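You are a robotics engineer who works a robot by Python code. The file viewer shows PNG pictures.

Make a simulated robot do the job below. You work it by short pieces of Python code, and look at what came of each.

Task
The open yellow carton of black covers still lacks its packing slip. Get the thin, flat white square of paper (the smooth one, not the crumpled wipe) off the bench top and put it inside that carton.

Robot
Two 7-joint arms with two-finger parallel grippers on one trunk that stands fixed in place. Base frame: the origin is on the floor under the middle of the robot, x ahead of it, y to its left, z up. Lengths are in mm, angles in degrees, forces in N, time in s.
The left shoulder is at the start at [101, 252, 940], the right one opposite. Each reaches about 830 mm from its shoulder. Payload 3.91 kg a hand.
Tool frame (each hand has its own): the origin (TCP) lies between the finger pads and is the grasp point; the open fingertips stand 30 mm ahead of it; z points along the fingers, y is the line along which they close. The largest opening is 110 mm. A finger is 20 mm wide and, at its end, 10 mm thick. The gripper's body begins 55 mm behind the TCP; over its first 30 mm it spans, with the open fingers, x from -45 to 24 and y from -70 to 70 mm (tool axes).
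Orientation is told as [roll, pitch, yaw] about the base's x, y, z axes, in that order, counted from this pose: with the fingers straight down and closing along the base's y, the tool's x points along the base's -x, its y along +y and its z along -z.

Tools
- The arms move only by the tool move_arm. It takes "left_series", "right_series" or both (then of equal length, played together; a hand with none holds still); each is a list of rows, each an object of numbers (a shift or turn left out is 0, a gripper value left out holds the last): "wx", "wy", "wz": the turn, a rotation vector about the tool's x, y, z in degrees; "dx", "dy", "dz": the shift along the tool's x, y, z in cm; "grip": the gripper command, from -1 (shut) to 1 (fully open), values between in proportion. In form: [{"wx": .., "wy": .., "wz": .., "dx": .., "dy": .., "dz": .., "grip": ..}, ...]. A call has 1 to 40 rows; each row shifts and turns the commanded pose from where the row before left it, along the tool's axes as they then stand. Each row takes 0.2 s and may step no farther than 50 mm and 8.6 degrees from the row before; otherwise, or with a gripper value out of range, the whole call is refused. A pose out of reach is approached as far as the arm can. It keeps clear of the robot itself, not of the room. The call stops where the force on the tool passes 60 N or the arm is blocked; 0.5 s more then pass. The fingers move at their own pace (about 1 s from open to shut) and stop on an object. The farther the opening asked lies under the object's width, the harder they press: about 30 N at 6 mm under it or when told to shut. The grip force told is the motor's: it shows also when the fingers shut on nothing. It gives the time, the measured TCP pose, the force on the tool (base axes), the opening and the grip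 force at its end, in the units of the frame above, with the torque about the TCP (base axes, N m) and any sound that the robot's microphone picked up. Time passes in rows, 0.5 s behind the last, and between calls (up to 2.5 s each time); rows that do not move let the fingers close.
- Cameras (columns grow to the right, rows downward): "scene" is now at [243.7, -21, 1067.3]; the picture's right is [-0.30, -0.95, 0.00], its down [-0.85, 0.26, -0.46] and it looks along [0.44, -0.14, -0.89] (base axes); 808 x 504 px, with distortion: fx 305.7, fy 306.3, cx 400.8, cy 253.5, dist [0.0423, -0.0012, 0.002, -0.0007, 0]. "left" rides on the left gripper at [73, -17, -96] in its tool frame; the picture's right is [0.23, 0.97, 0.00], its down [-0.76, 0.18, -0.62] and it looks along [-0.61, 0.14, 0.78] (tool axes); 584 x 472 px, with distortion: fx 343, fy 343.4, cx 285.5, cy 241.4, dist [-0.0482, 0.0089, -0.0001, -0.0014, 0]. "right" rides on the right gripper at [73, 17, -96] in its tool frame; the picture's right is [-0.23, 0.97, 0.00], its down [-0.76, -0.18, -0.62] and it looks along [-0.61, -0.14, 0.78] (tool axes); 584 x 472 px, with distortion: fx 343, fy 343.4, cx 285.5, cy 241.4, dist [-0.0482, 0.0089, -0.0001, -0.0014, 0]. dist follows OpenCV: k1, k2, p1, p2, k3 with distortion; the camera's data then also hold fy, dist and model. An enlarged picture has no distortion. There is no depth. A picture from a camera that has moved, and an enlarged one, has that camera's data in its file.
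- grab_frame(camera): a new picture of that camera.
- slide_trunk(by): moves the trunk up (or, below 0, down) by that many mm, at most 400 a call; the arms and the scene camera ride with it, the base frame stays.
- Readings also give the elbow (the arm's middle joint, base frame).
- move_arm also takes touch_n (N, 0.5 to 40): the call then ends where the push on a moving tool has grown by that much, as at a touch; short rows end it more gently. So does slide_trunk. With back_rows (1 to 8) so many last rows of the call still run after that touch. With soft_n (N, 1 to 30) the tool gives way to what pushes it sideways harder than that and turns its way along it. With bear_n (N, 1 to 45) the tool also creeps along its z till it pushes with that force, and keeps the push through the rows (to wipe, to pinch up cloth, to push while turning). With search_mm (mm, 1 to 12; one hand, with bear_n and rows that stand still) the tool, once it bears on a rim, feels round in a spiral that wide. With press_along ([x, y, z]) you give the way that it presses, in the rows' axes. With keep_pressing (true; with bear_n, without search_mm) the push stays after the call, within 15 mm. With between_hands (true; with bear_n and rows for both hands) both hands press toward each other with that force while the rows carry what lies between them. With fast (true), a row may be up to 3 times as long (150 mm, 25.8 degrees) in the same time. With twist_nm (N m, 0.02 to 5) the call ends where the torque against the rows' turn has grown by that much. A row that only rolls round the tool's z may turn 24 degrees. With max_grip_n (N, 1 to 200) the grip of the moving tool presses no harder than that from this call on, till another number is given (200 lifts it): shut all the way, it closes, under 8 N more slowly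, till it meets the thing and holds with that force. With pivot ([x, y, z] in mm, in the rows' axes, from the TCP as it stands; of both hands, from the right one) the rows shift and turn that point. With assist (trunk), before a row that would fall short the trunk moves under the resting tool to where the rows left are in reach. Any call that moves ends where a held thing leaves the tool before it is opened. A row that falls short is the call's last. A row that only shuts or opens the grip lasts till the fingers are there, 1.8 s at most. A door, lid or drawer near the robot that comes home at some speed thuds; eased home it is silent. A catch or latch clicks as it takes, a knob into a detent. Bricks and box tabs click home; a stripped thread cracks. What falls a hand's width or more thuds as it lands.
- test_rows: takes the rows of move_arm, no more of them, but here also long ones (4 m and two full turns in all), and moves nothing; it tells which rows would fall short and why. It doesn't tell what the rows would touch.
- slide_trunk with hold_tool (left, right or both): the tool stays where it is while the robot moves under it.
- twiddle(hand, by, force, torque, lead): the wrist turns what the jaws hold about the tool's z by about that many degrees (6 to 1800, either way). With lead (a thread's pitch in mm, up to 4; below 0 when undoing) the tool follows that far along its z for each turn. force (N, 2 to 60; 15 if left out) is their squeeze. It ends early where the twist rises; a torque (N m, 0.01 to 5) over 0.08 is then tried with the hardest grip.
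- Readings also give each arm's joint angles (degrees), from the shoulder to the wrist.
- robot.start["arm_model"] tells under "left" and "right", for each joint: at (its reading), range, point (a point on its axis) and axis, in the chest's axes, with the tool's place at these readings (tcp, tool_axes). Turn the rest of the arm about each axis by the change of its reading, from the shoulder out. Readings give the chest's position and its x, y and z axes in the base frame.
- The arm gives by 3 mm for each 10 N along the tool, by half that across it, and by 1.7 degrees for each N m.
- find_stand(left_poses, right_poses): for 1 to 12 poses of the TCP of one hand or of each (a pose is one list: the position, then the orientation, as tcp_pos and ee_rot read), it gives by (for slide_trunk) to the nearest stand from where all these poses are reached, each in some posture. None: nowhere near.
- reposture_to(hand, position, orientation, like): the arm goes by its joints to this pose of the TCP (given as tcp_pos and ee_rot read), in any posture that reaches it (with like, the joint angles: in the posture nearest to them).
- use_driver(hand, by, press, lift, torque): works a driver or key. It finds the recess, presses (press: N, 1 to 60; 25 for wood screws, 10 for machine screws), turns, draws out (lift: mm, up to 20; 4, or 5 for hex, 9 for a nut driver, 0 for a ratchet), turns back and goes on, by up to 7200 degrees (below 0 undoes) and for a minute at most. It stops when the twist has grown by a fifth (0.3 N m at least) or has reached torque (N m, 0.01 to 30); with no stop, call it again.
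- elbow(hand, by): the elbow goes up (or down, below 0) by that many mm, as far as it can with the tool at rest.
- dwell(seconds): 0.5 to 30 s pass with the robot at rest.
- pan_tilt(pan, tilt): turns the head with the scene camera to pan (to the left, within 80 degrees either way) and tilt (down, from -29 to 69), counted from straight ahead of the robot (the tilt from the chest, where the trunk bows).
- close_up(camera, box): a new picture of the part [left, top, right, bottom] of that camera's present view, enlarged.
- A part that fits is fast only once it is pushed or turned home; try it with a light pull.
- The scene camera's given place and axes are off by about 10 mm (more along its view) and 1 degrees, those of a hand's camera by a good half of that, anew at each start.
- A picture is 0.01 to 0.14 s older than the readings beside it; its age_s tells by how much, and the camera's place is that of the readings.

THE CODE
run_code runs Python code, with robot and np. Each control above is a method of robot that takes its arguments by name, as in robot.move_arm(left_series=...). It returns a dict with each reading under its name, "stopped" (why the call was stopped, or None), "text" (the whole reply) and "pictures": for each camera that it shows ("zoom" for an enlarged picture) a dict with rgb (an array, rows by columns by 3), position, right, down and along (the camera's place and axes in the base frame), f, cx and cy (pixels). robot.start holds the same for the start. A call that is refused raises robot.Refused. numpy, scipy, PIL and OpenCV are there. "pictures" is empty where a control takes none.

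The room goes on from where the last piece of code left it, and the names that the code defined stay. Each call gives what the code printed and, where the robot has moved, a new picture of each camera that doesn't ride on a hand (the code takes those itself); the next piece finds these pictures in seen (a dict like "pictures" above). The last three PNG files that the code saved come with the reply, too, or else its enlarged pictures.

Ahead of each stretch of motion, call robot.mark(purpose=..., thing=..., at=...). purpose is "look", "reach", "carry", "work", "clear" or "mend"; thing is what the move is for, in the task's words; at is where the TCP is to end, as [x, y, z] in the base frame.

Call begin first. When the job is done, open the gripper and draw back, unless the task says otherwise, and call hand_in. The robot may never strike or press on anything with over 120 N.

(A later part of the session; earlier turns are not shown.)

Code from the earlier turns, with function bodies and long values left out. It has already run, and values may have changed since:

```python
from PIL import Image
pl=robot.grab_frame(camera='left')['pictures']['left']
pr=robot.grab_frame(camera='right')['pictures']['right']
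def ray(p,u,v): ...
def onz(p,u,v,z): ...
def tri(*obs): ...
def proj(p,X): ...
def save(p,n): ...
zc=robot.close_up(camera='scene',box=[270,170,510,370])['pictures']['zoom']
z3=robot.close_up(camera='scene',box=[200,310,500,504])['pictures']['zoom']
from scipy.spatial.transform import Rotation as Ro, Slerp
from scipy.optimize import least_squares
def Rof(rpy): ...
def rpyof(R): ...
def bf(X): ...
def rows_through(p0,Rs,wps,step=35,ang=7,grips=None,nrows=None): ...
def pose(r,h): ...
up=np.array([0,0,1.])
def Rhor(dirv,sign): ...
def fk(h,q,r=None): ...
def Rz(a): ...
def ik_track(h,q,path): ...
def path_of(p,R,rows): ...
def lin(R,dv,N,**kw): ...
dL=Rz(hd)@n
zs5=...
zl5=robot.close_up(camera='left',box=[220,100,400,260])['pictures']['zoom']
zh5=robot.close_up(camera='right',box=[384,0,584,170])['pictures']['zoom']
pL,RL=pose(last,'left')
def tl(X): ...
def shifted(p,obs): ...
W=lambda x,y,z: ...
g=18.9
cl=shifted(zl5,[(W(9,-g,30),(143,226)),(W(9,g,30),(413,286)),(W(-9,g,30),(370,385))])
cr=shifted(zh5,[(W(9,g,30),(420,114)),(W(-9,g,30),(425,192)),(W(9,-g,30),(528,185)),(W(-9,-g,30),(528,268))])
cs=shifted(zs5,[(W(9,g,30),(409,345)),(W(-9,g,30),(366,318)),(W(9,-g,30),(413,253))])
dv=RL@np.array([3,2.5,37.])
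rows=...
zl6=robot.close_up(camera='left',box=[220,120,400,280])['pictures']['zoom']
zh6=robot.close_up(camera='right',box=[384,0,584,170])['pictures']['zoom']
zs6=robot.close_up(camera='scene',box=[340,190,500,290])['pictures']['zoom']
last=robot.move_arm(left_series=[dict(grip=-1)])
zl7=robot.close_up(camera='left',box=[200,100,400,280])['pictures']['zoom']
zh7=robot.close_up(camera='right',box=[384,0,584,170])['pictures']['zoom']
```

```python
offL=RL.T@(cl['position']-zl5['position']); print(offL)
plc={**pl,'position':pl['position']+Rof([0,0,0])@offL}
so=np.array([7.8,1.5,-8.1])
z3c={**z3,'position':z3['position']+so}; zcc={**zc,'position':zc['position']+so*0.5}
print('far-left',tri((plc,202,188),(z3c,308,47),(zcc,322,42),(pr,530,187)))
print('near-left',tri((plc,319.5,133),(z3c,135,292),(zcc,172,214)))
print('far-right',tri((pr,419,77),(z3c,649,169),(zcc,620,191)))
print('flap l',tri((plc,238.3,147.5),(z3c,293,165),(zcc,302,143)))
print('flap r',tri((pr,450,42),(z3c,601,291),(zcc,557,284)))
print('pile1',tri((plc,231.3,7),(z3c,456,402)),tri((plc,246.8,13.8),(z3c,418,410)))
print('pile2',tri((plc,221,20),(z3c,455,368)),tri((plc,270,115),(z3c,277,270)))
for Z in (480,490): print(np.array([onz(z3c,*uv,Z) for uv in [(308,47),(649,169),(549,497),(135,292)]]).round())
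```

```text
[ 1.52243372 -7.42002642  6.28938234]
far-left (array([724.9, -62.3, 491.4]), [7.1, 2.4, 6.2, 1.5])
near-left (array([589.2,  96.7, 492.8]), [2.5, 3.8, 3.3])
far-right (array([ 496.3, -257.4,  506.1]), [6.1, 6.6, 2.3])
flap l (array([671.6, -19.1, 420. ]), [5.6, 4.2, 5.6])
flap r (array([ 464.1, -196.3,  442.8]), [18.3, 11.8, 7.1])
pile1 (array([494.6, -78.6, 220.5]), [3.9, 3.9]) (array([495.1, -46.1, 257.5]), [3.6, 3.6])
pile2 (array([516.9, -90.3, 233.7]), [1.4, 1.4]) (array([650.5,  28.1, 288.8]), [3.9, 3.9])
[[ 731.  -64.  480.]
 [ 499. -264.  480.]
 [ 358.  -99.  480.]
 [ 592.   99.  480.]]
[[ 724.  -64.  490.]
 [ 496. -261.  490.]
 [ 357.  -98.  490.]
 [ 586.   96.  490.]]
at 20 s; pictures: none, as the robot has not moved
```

```python
u=np.array([0.758,0.652,0]);u/=np.linalg.norm(u); v=np.array([-u[1],u[0],0]); CC=np.array([541,-81,0.])
pL,RL=pose(last,'left')
Rd=Rof([0,0,40.7])
over=CC+15*v+15*u+590*up
Rmid=Slerp([0,1],Ro.from_matrix([RL,Rd]))(0.06).as_matrix()
rows=rows_through(pL,RL,[(pL-15*dL+12*up,RL),(pL-105*dL+22*up,Rmid),(over+70*up-15*v,Slerp([0,1],Ro.from_matrix([RL,Rd]))(0.75).as_matrix()),(over,Rd)],step=22,ang=6.5)
print(len(rows))
t=robot.test_rows(left_series=rows+lin(Rd,-190*up,6))['text'];print(t)
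for p,Rr in path_of(pL,RL,rows): print(p.round(),rpyof(Rr).round(),bf(p+Rr@np.array([-36,0,72])),bf(p+Rr@np.array([13,0,72])))
```

```text
23
left hand would fall short: row 29 (row 29: the arm would meet the robot's body; short by 12.0 mm and 0.0 degrees; the last pose is in reach with the trunk moved by -100.0 mm; with assist the robot looks for a place from which the rows are in reach)
[ 604. -255.  749.] [-90.  -0.  18.] [-27.   31.3   6.9] [-70.7   9.1   6.8]
[ 599. -240.  755.] [-90.   0.  19.] [-19.6  17.1  13. ] [-63.4  -5.   13. ]
[ 593. -222.  759.] [-89.   0.  19.] [-10.7  -0.3  14.8] [-54.5 -22.2  15. ]
[ 586. -202.  761.] [-87.   0.  19.] [ -1.1 -19.1  15.8] [-45.  -40.8  16.1]
[ 580. -183.  763.] [-86.   1.  19.] [  8.2 -36.9  15.9] [-35.8 -58.5  16.4]
[ 575. -167.  764.] [-85.   1.  19.] [ 16.3 -51.8  15.1] [-27.7 -73.1  15.8]
[ 572. -155.  763.] [-82.   1.  20.] [ 23.7 -62.8   9.8] [-20.7 -83.6  11.1]
[ 569. -145.  761.] [-76.   2.  21.] [ 31.4 -73.7   0.1] [-13.3 -93.5   2.1]
[ 567. -134.  756.] [-71.   3.  23.] [ 39.2 -84.5 -11.5] [  -6.  -103.3   -8.9]
[ 565. -125.  749.] [-66.   4.  24.] [ 46.8 -95.4 -24.7] [   1.2 -113.1  -21.6]
[ 563. -116.  741.] [-60.   4.  25.] [  54.3 -106.3  -39.1] [   8.3 -122.9  -35.7]
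[ 562. -107.  732.] [-55.   4.  27.] [  61.5 -117.3  -54.6] [  15.1 -132.7  -50.8]
[560. -99. 721.] [-49.   5.  28.] [  68.3 -128.3  -70.6] [  21.6 -142.5  -66.8]
[559. -92. 709.] [-44.   5.  30.] [  74.8 -139.3  -87.1] [  27.7 -152.3  -83.2]
[558. -86. 697.] [-39.   4.  31.] [  80.7 -150.3 -103.6] [  33.3 -162.   -99.8]
[556. -80. 685.] [-33.   4.  33.] [  86.1 -161.3 -119.9] [  38.4 -171.8 -116.2]
[554. -75. 672.] [-28.   4.  34.] [  90.8 -172.2 -135.7] [  42.8 -181.6 -132.3]
[552. -71. 660.] [-22.   3.  36.] [  94.7 -183.1 -150.6] [  46.5 -191.3 -147.7]
[550. -68. 646.] [-17.   3.  37.] [  98.  -193.9 -166.2] [  49.6 -201.  -163.9]
[548. -65. 630.] [-12.   2.  38.] [ 100.8 -204.7 -183.6] [  52.2 -210.7 -181.9]
[546. -62. 612.] [-6.  1. 39.] [ 103.  -215.3 -201.9] [  54.3 -220.4 -200.9]
[544. -60. 597.] [-2.  0. 40.] [ 104.4 -223.6 -216.7] [  55.5 -227.8 -216.4]
[543. -60. 590.] [ 0. -0. 41.] [ 104.8 -227.6 -224. ] [  56.  -231.5 -224. ]
at 20 s; pictures: scene
```

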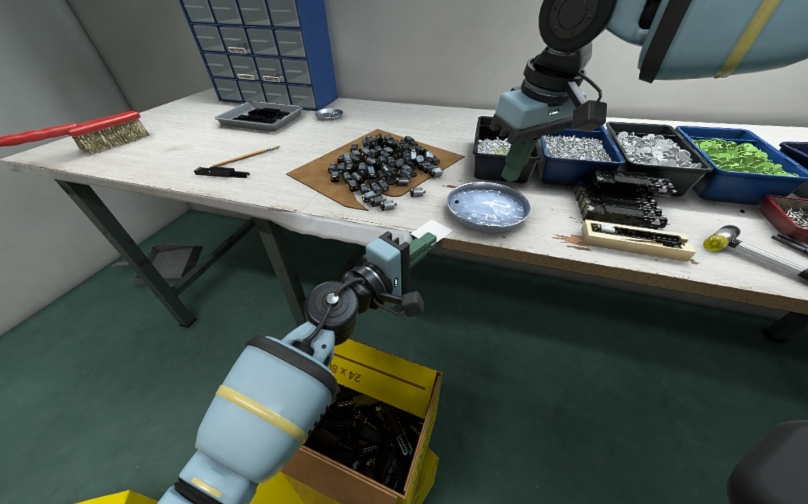

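```python
for uu in (30,40,50,60):
  for depth in (190,220):
    over=CC+15*v+uu*u+590*up
    rows=rows_through(pL,RL,[(pL-15*dL+12*up,RL),(pL-105*dL+22*up,Rmid),(over+70*up-15*v-5*u,Slerp([0,1],Ro.from_matrix([RL,Rd]))(0.75).as_matrix()),(over,Rd)],step=22,ang=6.5)
    print(uu,depth,len(rows),robot.test_rows(left_series=rows+lin(Rd,-depth*up,8))['text'])
```

```text
30 190 23 left hand would fall short: row 31 (row 31: the arm would meet the robot's body; short by 14.0 mm and 0.0 degrees; the last pose is in reach with the trunk moved by -100.0 mm; with assist the robot looks for a place from which the rows are in reach)
30 220 23 left hand would fall short: row 30, 31 (row 30: the arm would meet the robot's body; short by 16.0 mm and 0.0 degrees; the last pose is in reach with the trunk moved by -100.0 mm; with assist the robot looks for a place from which the rows are in reach)
40 190 23 left hand would fall short: row 31 (row 31: the arm would meet the robot's body; short by 17.0 mm and 0.0 degrees; the last pose is in reach with the trunk moved by -100.0 mm; with assist the robot looks for a place from which the rows are in reach)
40 220 23 left hand would fall short: row 30, 31 (row 30: the arm would meet the robot's body; short by 20.0 mm and 0.0 degrees; the last pose is in reach with the trunk moved by -100.0 mm; with assist the robot looks for a place from which the rows are in reach)
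50 190 23 left hand would fall short: row 31 (row 31: the arm is stretched; short by 20.0 mm and 0.0 degrees; the last pose is in reach with the trunk moved by -100.0 mm; with assist the robot looks for a place from which the rows are in reach)
50 220 23 left hand would fall short: row 30, 31 (row 30: the arm is stretched; short by 23.0 mm and 0.0 degrees; the last pose is in reach with the trunk moved by -100.0 mm; with assist the robot looks for a place from which the rows are in reach)
60 190 23 left hand would fall short: row 31 (row 31: the arm is stretched; short by 25.0 mm and 0.0 degrees; the last pose is in reach with the trunk moved by -100.0 mm; with assist the robot looks for a place from which the rows are in reach)
60 220 23 left hand would fall short: row 30, 31 (row 30: the arm is stretched; short by 26.0 mm and 0.0 degrees; the last pose is in reach with the trunk moved by -100.0 mm; with assist the robot looks for a place from which the rows are in reach)
at 20 s; pictures: scene
```

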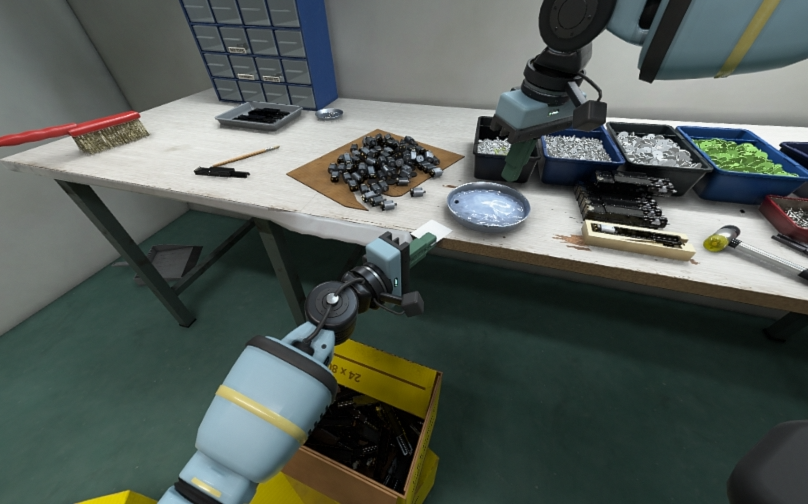

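```python
def plan(uu,vv,lean,lean2,zend):
    Rd2=Ro.from_rotvec(np.radians(lean)*np.cross(up,v)).as_matrix()@Ro.from_rotvec(np.radians(lean2)*np.cross(up,-u)).as_matrix()@Rd
    over=CC+vv*v+uu*u+590*up
    sl=Slerp([0,1],Ro.from_matrix([RL,Rd2]))
    rows=rows_through(pL,RL,[(pL-15*dL+12*up,RL),(pL-105*dL+22*up,sl(0.06).as_matrix()),(over+70*up-15*v,sl(0.75).as_matrix()),(over,Rd2)],step=22,ang=6.5)
    return rows,Rd2,over,lin(Rd2,(zend-590)*up,10)
for uu,vv,le,le2 in [(0,15,0,0),(-15,15,0,0),(0,5,6,0),(0,0,10,0),(0,-5,14,0),(20,0,10,0),(20,5,6,8)]:
    rows,Rd2,over,dn=plan(uu,vv,le,le2,390)
    print(uu,vv,le,le2,Rd2[:,2].round(2),len(rows),robot.test_rows(left_series=rows+dn)['text'][:120])
```

```text
0 15 0 0 [ 0.  0. -1.] 23 left hand would fall short: row 33 (row 33: the arm would meet the robot's body; short by 20.0 mm and 0.0 degrees; the l
-15 15 0 0 [ 0.  0. -1.] 23 left hand would fall short: row 33 (row 33: the arm would meet the robot's body; short by 19.0 mm and 0.0 degrees; the l
0 5 6 0 [ 0.07 -0.08 -0.99] 22 every row is in reach
0 0 10 0 [ 0.11 -0.13 -0.98] 21 every row is in reach
0 -5 14 0 [ 0.16 -0.18 -0.97] 21 every row is in reach
20 0 10 0 [ 0.11 -0.13 -0.98] 21 every row is in reach
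20 5 6 8 [ 0.17  0.01 -0.98] 22 left hand would fall short: row 32 (row 32: the arm would meet the robot's body; short by 4.0 mm and 0.0 degrees; the la
at 20 s; pictures: scene
```

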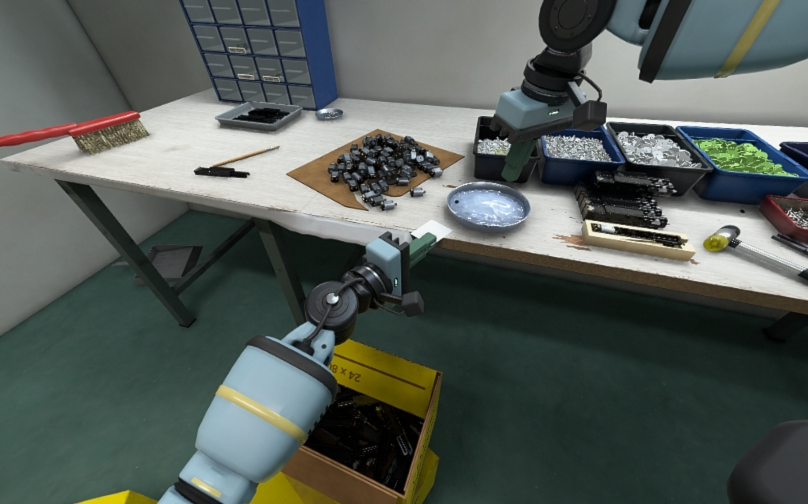

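```python
rows,Rd2,over,dn=plan(10,3,8,0,395)
t=robot.test_rows(left_series=rows+dn)['text'];print(t)
if t.startswith('every'):
    robot.mark(purpose='carry',thing='packing slip',at=[float(over[0]),float(over[1]),405.])
    last=robot.move_arm(left_series=rows); print(last['text'])
    l8=robot.grab_frame(camera='left')['pictures']['left']; save(l8,'l8.png')
    h8=robot.grab_frame(camera='right')['pictures']['right']; save(h8,'h8.png')
    zs8=robot.close_up(camera='scene',box=[200,290,520,504])['pictures']['zoom']; save(zs8,'zs8.png')
    print(over,rpyof(Rd2))
```

```text
every row is in reach
time_s: 25.1
left_tcp_pos: [546.5, -71.6, 588.3]
left_ee_rot: [-7.9, 0.0, 40.8]
left_wrist_force: [0.3, 0.2, -0.5]
left_wrist_torque: [-0.03, -0.01, 0.03]
left_finger_gap: 1.7
left_grip_force: 30.2
left_joint angles: [98.1, 0.1, -75.7, 72.8, -126.1, 85.4, -71.3]
left_elbow: [391.6, 222.4, 776.5]
right_tcp_pos: [586.6, -419.0, 864.2]
right_ee_rot: [0.1, -10.0, -0.1]
right_wrist_force: [0.1, 0.4, -1.0]
right_wrist_torque: [0.01, -0.01, 0.0]
right_finger_gap: 0.0
right_grip_force: 5.4
right_joint angles: [-12.3, 121.5, 53.8, 90.0, 104.9, -79.4, 25.6]
right_elbow: [262.7, -523.4, 1052.4]
left joints allow a turn about the tool's z of: [110.0, -260.0]
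trunk travel left (down, up): [-201.0, 313.0]
chest position: [85.2, -0.4, 954.5]
chest axes: [[0.7786, 0.0, -0.6276], [0.0, 1.0, -0.0001], [0.6276, 0.0, 0.7786]]
head pan, tilt: [-28.0, 42.1]
[546.62493382 -72.20453983 590.        ] [-8.         -0.00010366 40.70000725]
at 25 s; pictures: scene, l8.png, h8.png, zs8.png
```

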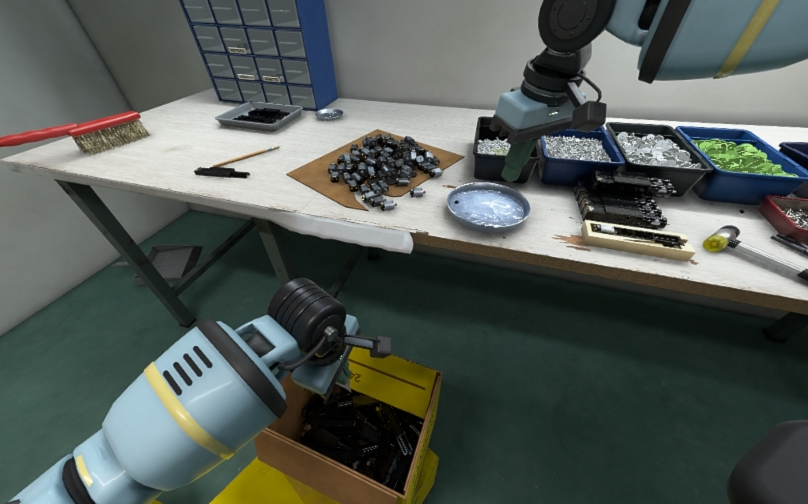

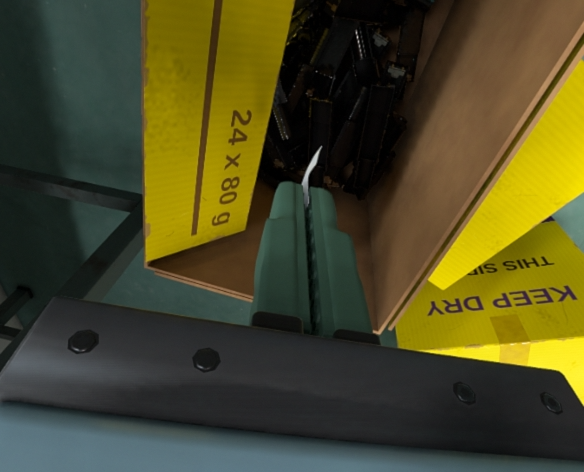

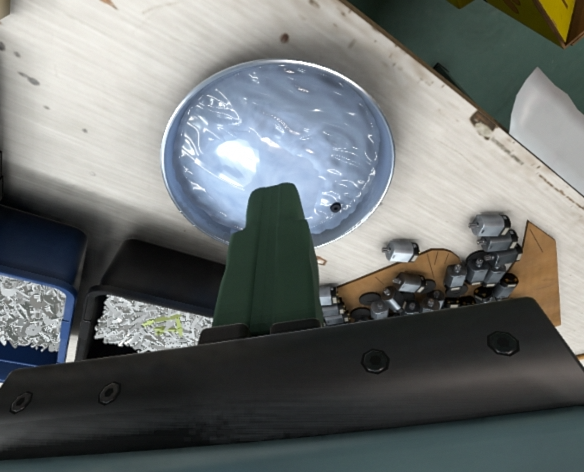

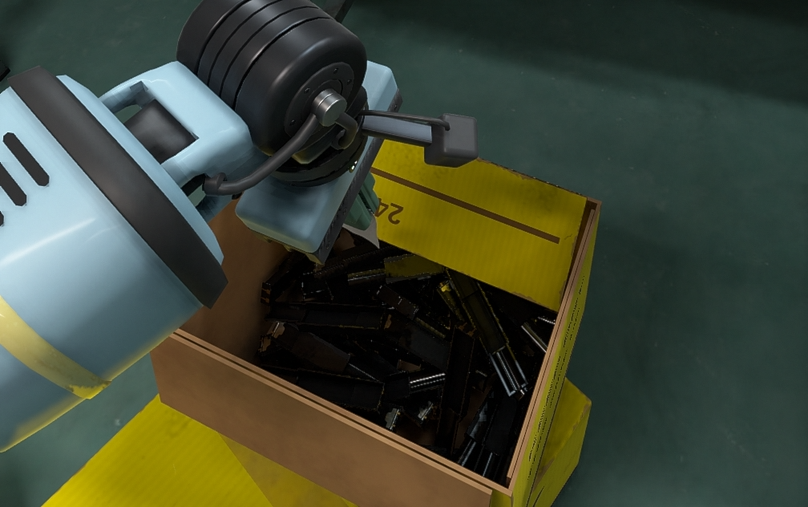

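```python
pL,RL=pose(last,'left')
l8c={**l8,'position':l8['position']+RL@offL}
def cf(X): X=np.array(X)-CC; return np.array([X@u,X@v,X[...,2]]).T.round(1)
def T(nm,*o):
    X,er=tri(*o); print(nm,X,er,'carton',cf(X))
T('FL',(l8c,145,265),(plc,202,188),(z3c,308,47),(pr,530,187))
T('NL',(l8c,378,335),(plc,319.5,133),(z3c,135,292))
T('flap l',(l8c,245,230),(plc,238.3,147.5),(z3c,293,165))
T('pile a',(l8c,381,40),(plc,231.3,7),(z3c,456,402))
T('pile b',(l8c,396,72),(plc,246.8,13.8),(z3c,418,410))
T('pile c',(l8c,362,42),(plc,221,20),(z3c,455,368))
for Z in (490,):
    print('near wall',cf([onz(l8c,*uv,Z) for uv in [(583,22),(480,185),(378,330)]]))
    print('far wall',cf([onz(l8c,*uv,Z) for uv in [(143,5),(145,262)]]))
print('flap edge',cf([onz(l8c,*uv,420) for uv in [(294,2),(270,120),(245,230)]]))
zl8=robot.close_up(camera='left',box=[240,0,460,220])['pictures']['zoom']
Image.fromarray(zl8['rgb']).point(lambda x:int(255*(x/255)**0.5)).save('zl8.png')
```

```text
FL [726.9 -61.2 484.5] [2.3, 4.3, 3.2, 4.1] carton [ 153.8 -106.2  484.5]
NL [593.8  99.8 482.8] [3.2, 1.2, 3.4] carton [157.9 102.6 482.8]
flap l [674.7 -16.9 410.4] [1.2, 3.1, 4.1] carton [143.2 -38.6 410.4]
pile a [486.8 -72.8 267.4] [4.3, 3.7, 7.9] carton [-35.7  41.6 267.4]
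pile b [488.2 -42.7 297.8] [3.7, 3.3, 7.0] carton [-15.1  63.5 297.8]
pile c [505.3 -83.6 287.6] [3.4, 4.6, 6.0] carton [-28.8  21.3 287.6]
near wall [[-79.5  99.2 490. ]
 [  5.7  99.7 490. ]
 [147.7  95.2 490. ]]
far wall [[ -35.2 -101.6  490. ]
 [ 141.3 -103.   490. ]]
flap edge [[-50.1 -35.9 420. ]
 [ 28.2 -35.3 420. ]
 [137.1 -37.3 420. ]]
at 25 s; pictures: zl8.png
```

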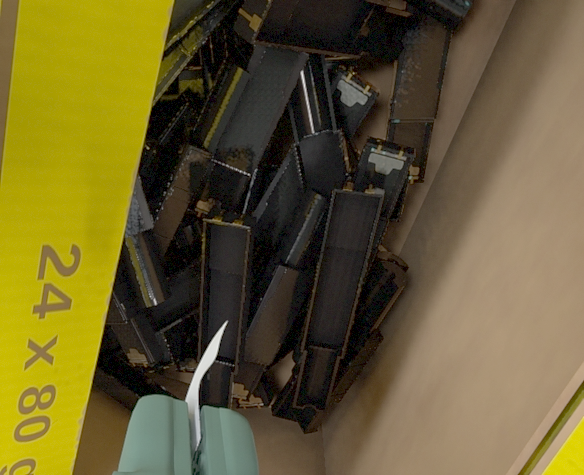

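```python
rows=rows_through(pL,RL,[(np.array([pL[0],pL[1],455.]),RL)],step=24)
last=robot.move_arm(left_series=rows); print(last['stopped'],last['left_tcp_pos'],last['left_wrist_force'])
l9=robot.grab_frame(camera='left')['pictures']['left']
p9,R9=pose(last,'left')
if not last['stopped']:
    rows=lin(R9,[0,0,397-p9[2]],6)
    last=robot.move_arm(left_series=rows,touch_n=3); print(last['text'])
l10=robot.grab_frame(camera='left')['pictures']['left']
gam=lambda p:Image.fromarray(p['rgb']).point(lambda x:int(255*(x/255)**0.6))
gam(l9).save('l9.png');gam(l10).save('l10.png')
zs10=robot.close_up(camera='scene',box=[200,290,520,504])['pictures']['zoom']; save(zs10,'zs10.png')
```

```text
None [546.2, -71.3, 456.5] [0.3, 1.0, -0.1]
time_s: 30.1
left_tcp_pos: [544.8, -71.6, 394.8]
left_ee_rot: [-8.0, 0.1, 40.7]
left_wrist_force: [0.0, 0.3, 0.3]
left_wrist_torque: [-0.08, -0.01, -0.02]
left_finger_gap: 1.7
left_grip_force: 29.8
left_joint angles: [86.7, -15.4, -81.7, 27.7, -128.0, 55.8, -90.2]
left_elbow: [336.2, 135.6, 734.7]
right_tcp_pos: [586.6, -419.1, 864.1]
right_ee_rot: [0.1, -10.0, -0.1]
right_wrist_force: [0.0, -1.6, -0.3]
right_wrist_torque: [0.04, -0.02, -0.03]
right_finger_gap: 0.0
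right_grip_force: 6.1
right_joint angles: [-12.3, 121.5, 53.8, 90.0, 104.9, -79.4, 25.6]
right_elbow: [262.7, -523.4, 1052.4]
left joints allow a turn about the tool's z of: [80.0, -230.0]
trunk travel left (down, up): [-201.0, 313.0]
chest position: [85.2, -0.6, 954.5]
chest axes: [[0.7786, 0.0001, -0.6276], [0.0, 1.0, 0.0001], [0.6276, 0.0, 0.7786]]
head pan, tilt: [-28.0, 42.1]
at 30 s; pictures: scene, l9.png, l10.png, zs10.png
```

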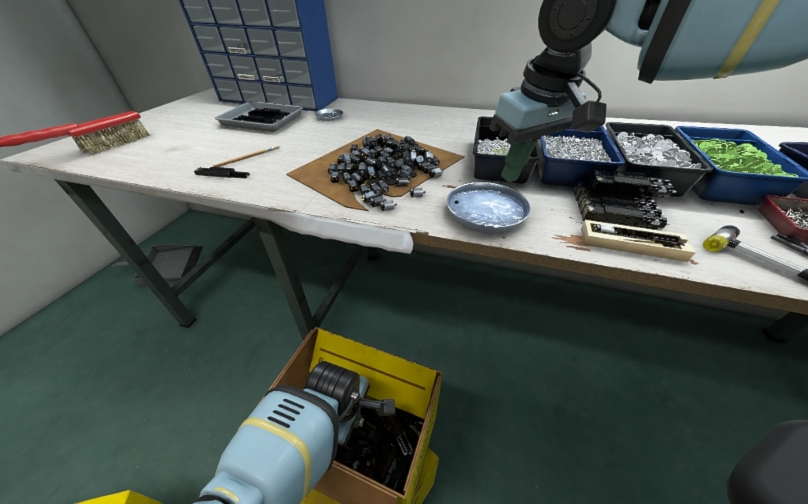

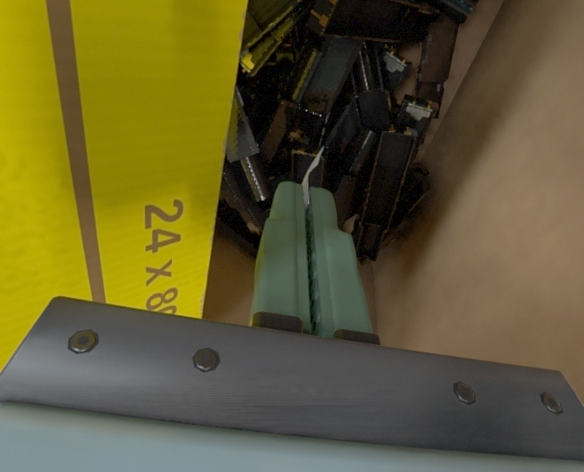

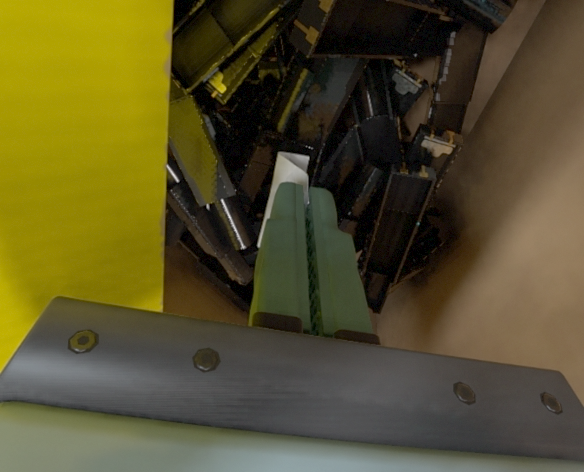

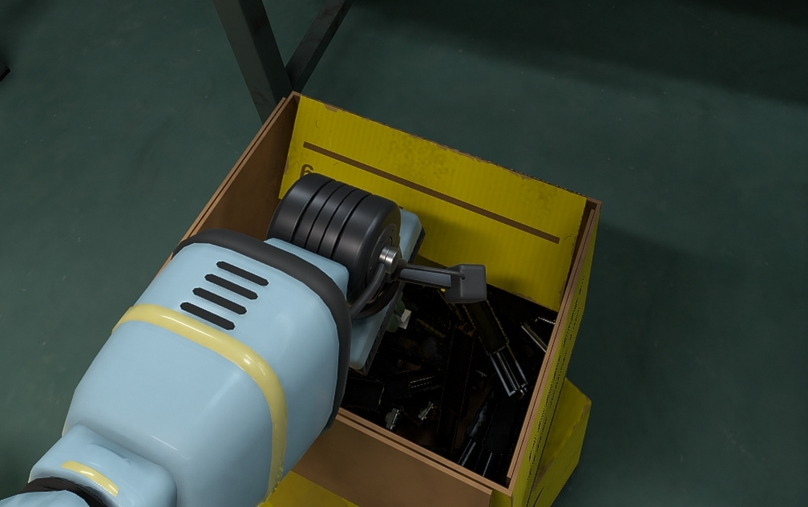

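```python
za=robot.close_up(camera='left',box=[220,120,380,280])['pictures']['zoom']; gam(za).save('za.png')
pL,RL=pose(last,'left')
robot.mark(purpose='clear',thing='packing slip',at=[float(pL[0]),float(pL[1]),620.])
last=robot.move_arm(left_series=[dict(grip=-0.45)]); print(last['text'])
l11=robot.grab_frame(camera='left')['pictures']['left']; gam(l11).save('l11.png')
zs11=robot.close_up(camera='scene',box=[290,360,450,480])['pictures']['zoom']; gam(zs11).save('zs11.png')
```

```text
time_s: 30.9
left_tcp_pos: [545.1, -71.2, 394.9]
left_ee_rot: [-8.0, 0.1, 40.7]
left_wrist_force: [0.5, -0.3, -0.4]
left_mean force: [0.02, -0.11, -0.01]
left_wrist_torque: [0.0, -0.01, -0.02]
left_finger_gap: 30.6
left_grip_force: 0.0
left_joint angles: [86.7, -15.3, -81.7, 27.7, -127.9, 55.8, -90.2]
left_elbow: [333.2, 137.8, 733.9]
right_tcp_pos: [586.6, -419.0, 864.1]
right_ee_rot: [0.1, -10.0, -0.1]
right_wrist_force: [0.2, 0.6, 0.6]
right_mean force: [0.29, 0.11, 0.13]
right_wrist_torque: [-0.01, 0.0, 0.0]
right_finger_gap: 0.0
right_grip_force: 6.0
right_joint angles: [-12.3, 121.5, 53.8, 90.0, 104.9, -79.4, 25.6]
right_elbow: [262.7, -523.4, 1052.4]
left joints allow a turn about the tool's z of: [80.0, -230.0]
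trunk travel left (down, up): [-201.0, 313.0]
chest position: [85.2, -0.5, 954.5]
chest axes: [[0.7785, 0.0, -0.6276], [0.0, 1.0, 0.0], [0.6276, 0.0, 0.7785]]
head pan, tilt: [-28.0, 42.1]
at 31 s; pictures: scene, za.png, l11.png, zs11.png
```

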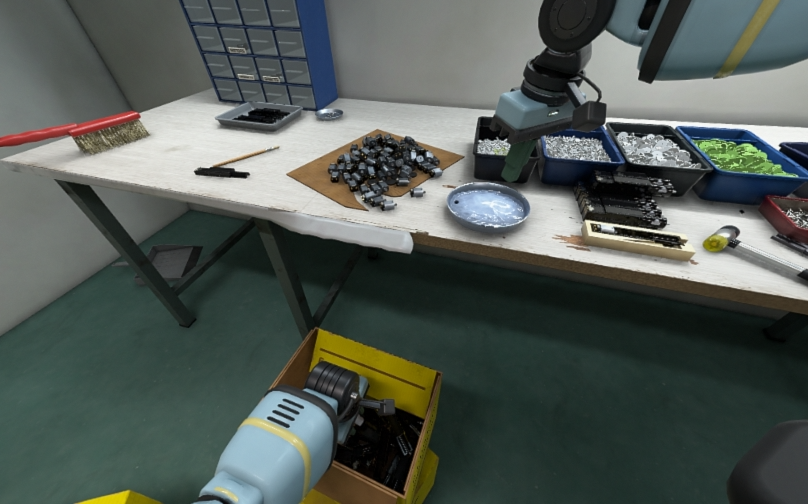

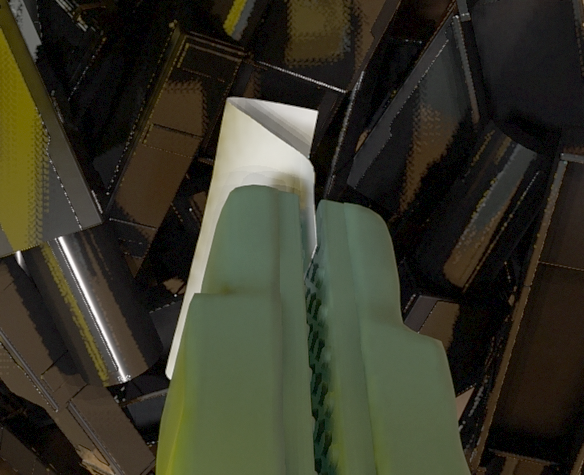

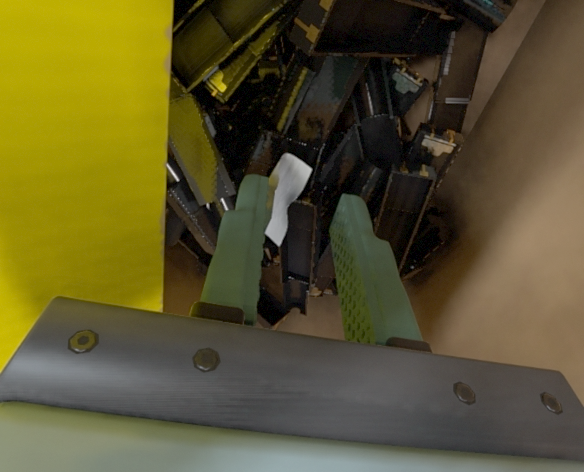

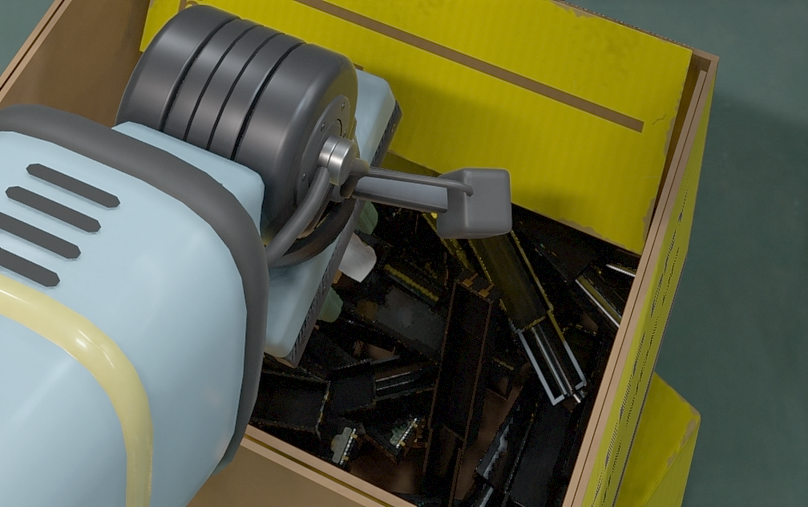

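```python
pL,RL=pose(last,'left')
rows=rows_through(pL,RL,[(pL+150*up,RL),(pL+270*up+10*v,RL)],step=30)
for rw,(p,_) in zip(rows,path_of(pL,RL,rows)):
    if p[2]>530: rw['grip']=1
rowsR=[dict(grip=1)]*len(rows)
t=robot.test_rows(left_series=rows)['text'];print(len(rows),t)
robot.mark(purpose='clear',thing='packing slip',at=[float(x) for x in pL+270*up+10*v])
last=robot.move_arm(left_series=rows,right_series=rowsR); print(last['text'])
l12=robot.grab_frame(camera='left')['pictures']['left']; gam(l12).save('l12.png')
zl12=robot.close_up(camera='left',box=[240,20,420,180])['pictures']['zoom']; gam(zl12).save('zl12.png')
zs12=robot.close_up(camera='scene',box=[290,360,450,480])['pictures']['zoom']; gam(zs12).save('zs12.png')
```

```text
12 every row is in reach
time_s: 33.9
left_tcp_pos: [540.5, -65.6, 665.3]
left_ee_rot: [-7.7, 0.0, 40.7]
left_wrist_force: [0.4, 0.1, 0.2]
left_wrist_torque: [0.02, 0.02, 0.01]
left_finger_gap: 110.1
left_grip_force: 0.0
left_joint angles: [103.6, 2.1, -71.9, 81.4, -121.2, 94.4, -67.3]
left_elbow: [404.5, 232.6, 806.4]
right_tcp_pos: [586.7, -419.1, 863.9]
right_ee_rot: [0.2, -10.0, -0.1]
right_wrist_force: [-0.1, 0.4, -0.3]
right_wrist_torque: [-0.02, -0.01, 0.0]
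right_finger_gap: 109.8
right_grip_force: 0.1
right_joint angles: [-12.1, 121.5, 53.9, 90.0, 105.0, -79.5, 25.6]
right_elbow: [261.3, -524.5, 1049.8]
left joints allow a turn about the tool's z of: [110.0, -260.0]
right joints allow a turn about the tool's z of: [150.0, -190.0]
trunk travel left (down, up): [-201.0, 313.0]
chest position: [85.4, 0.6, 953.6]
chest axes: [[0.7779, 0.0, -0.6284], [0.0, 1.0, 0.0], [0.6284, 0.0, 0.7779]]
head pan, tilt: [-28.0, 42.1]
at 34 s; pictures: scene, l12.png, zl12.png, zs12.png
```

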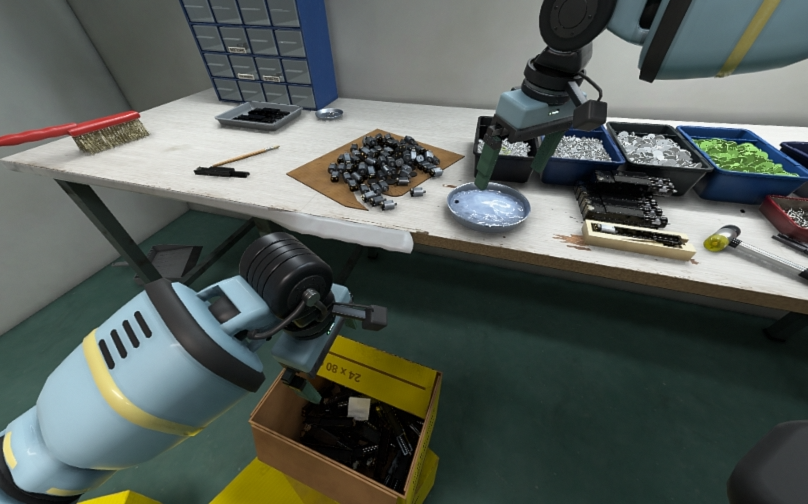

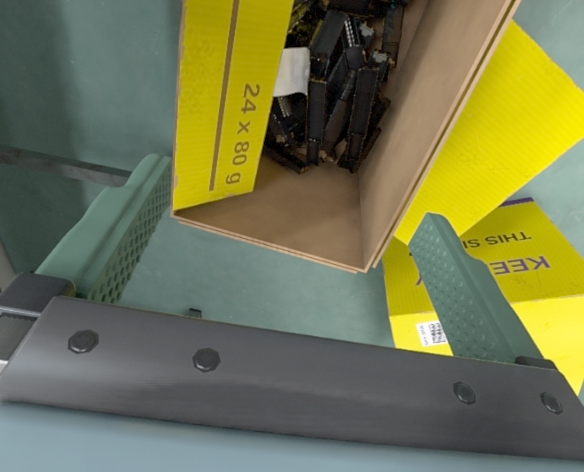

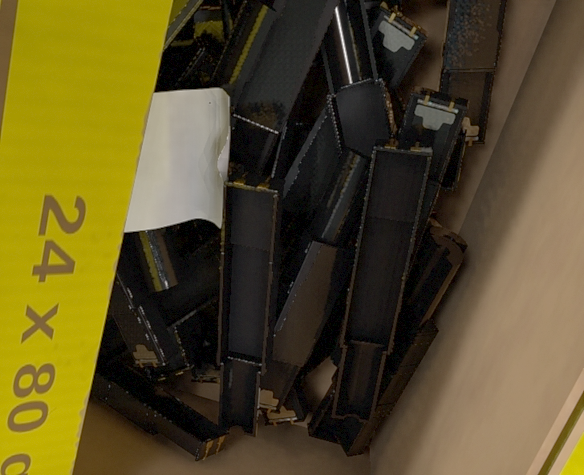

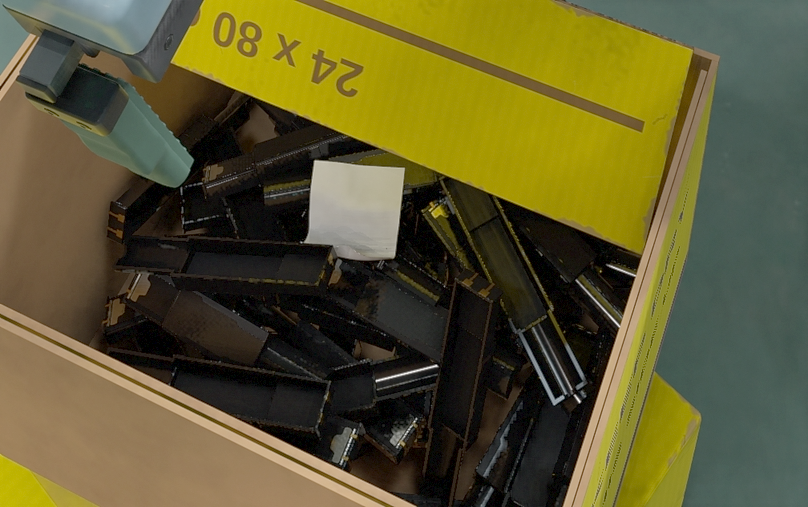

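Request:
hand_in()

```text
Handed in.
```

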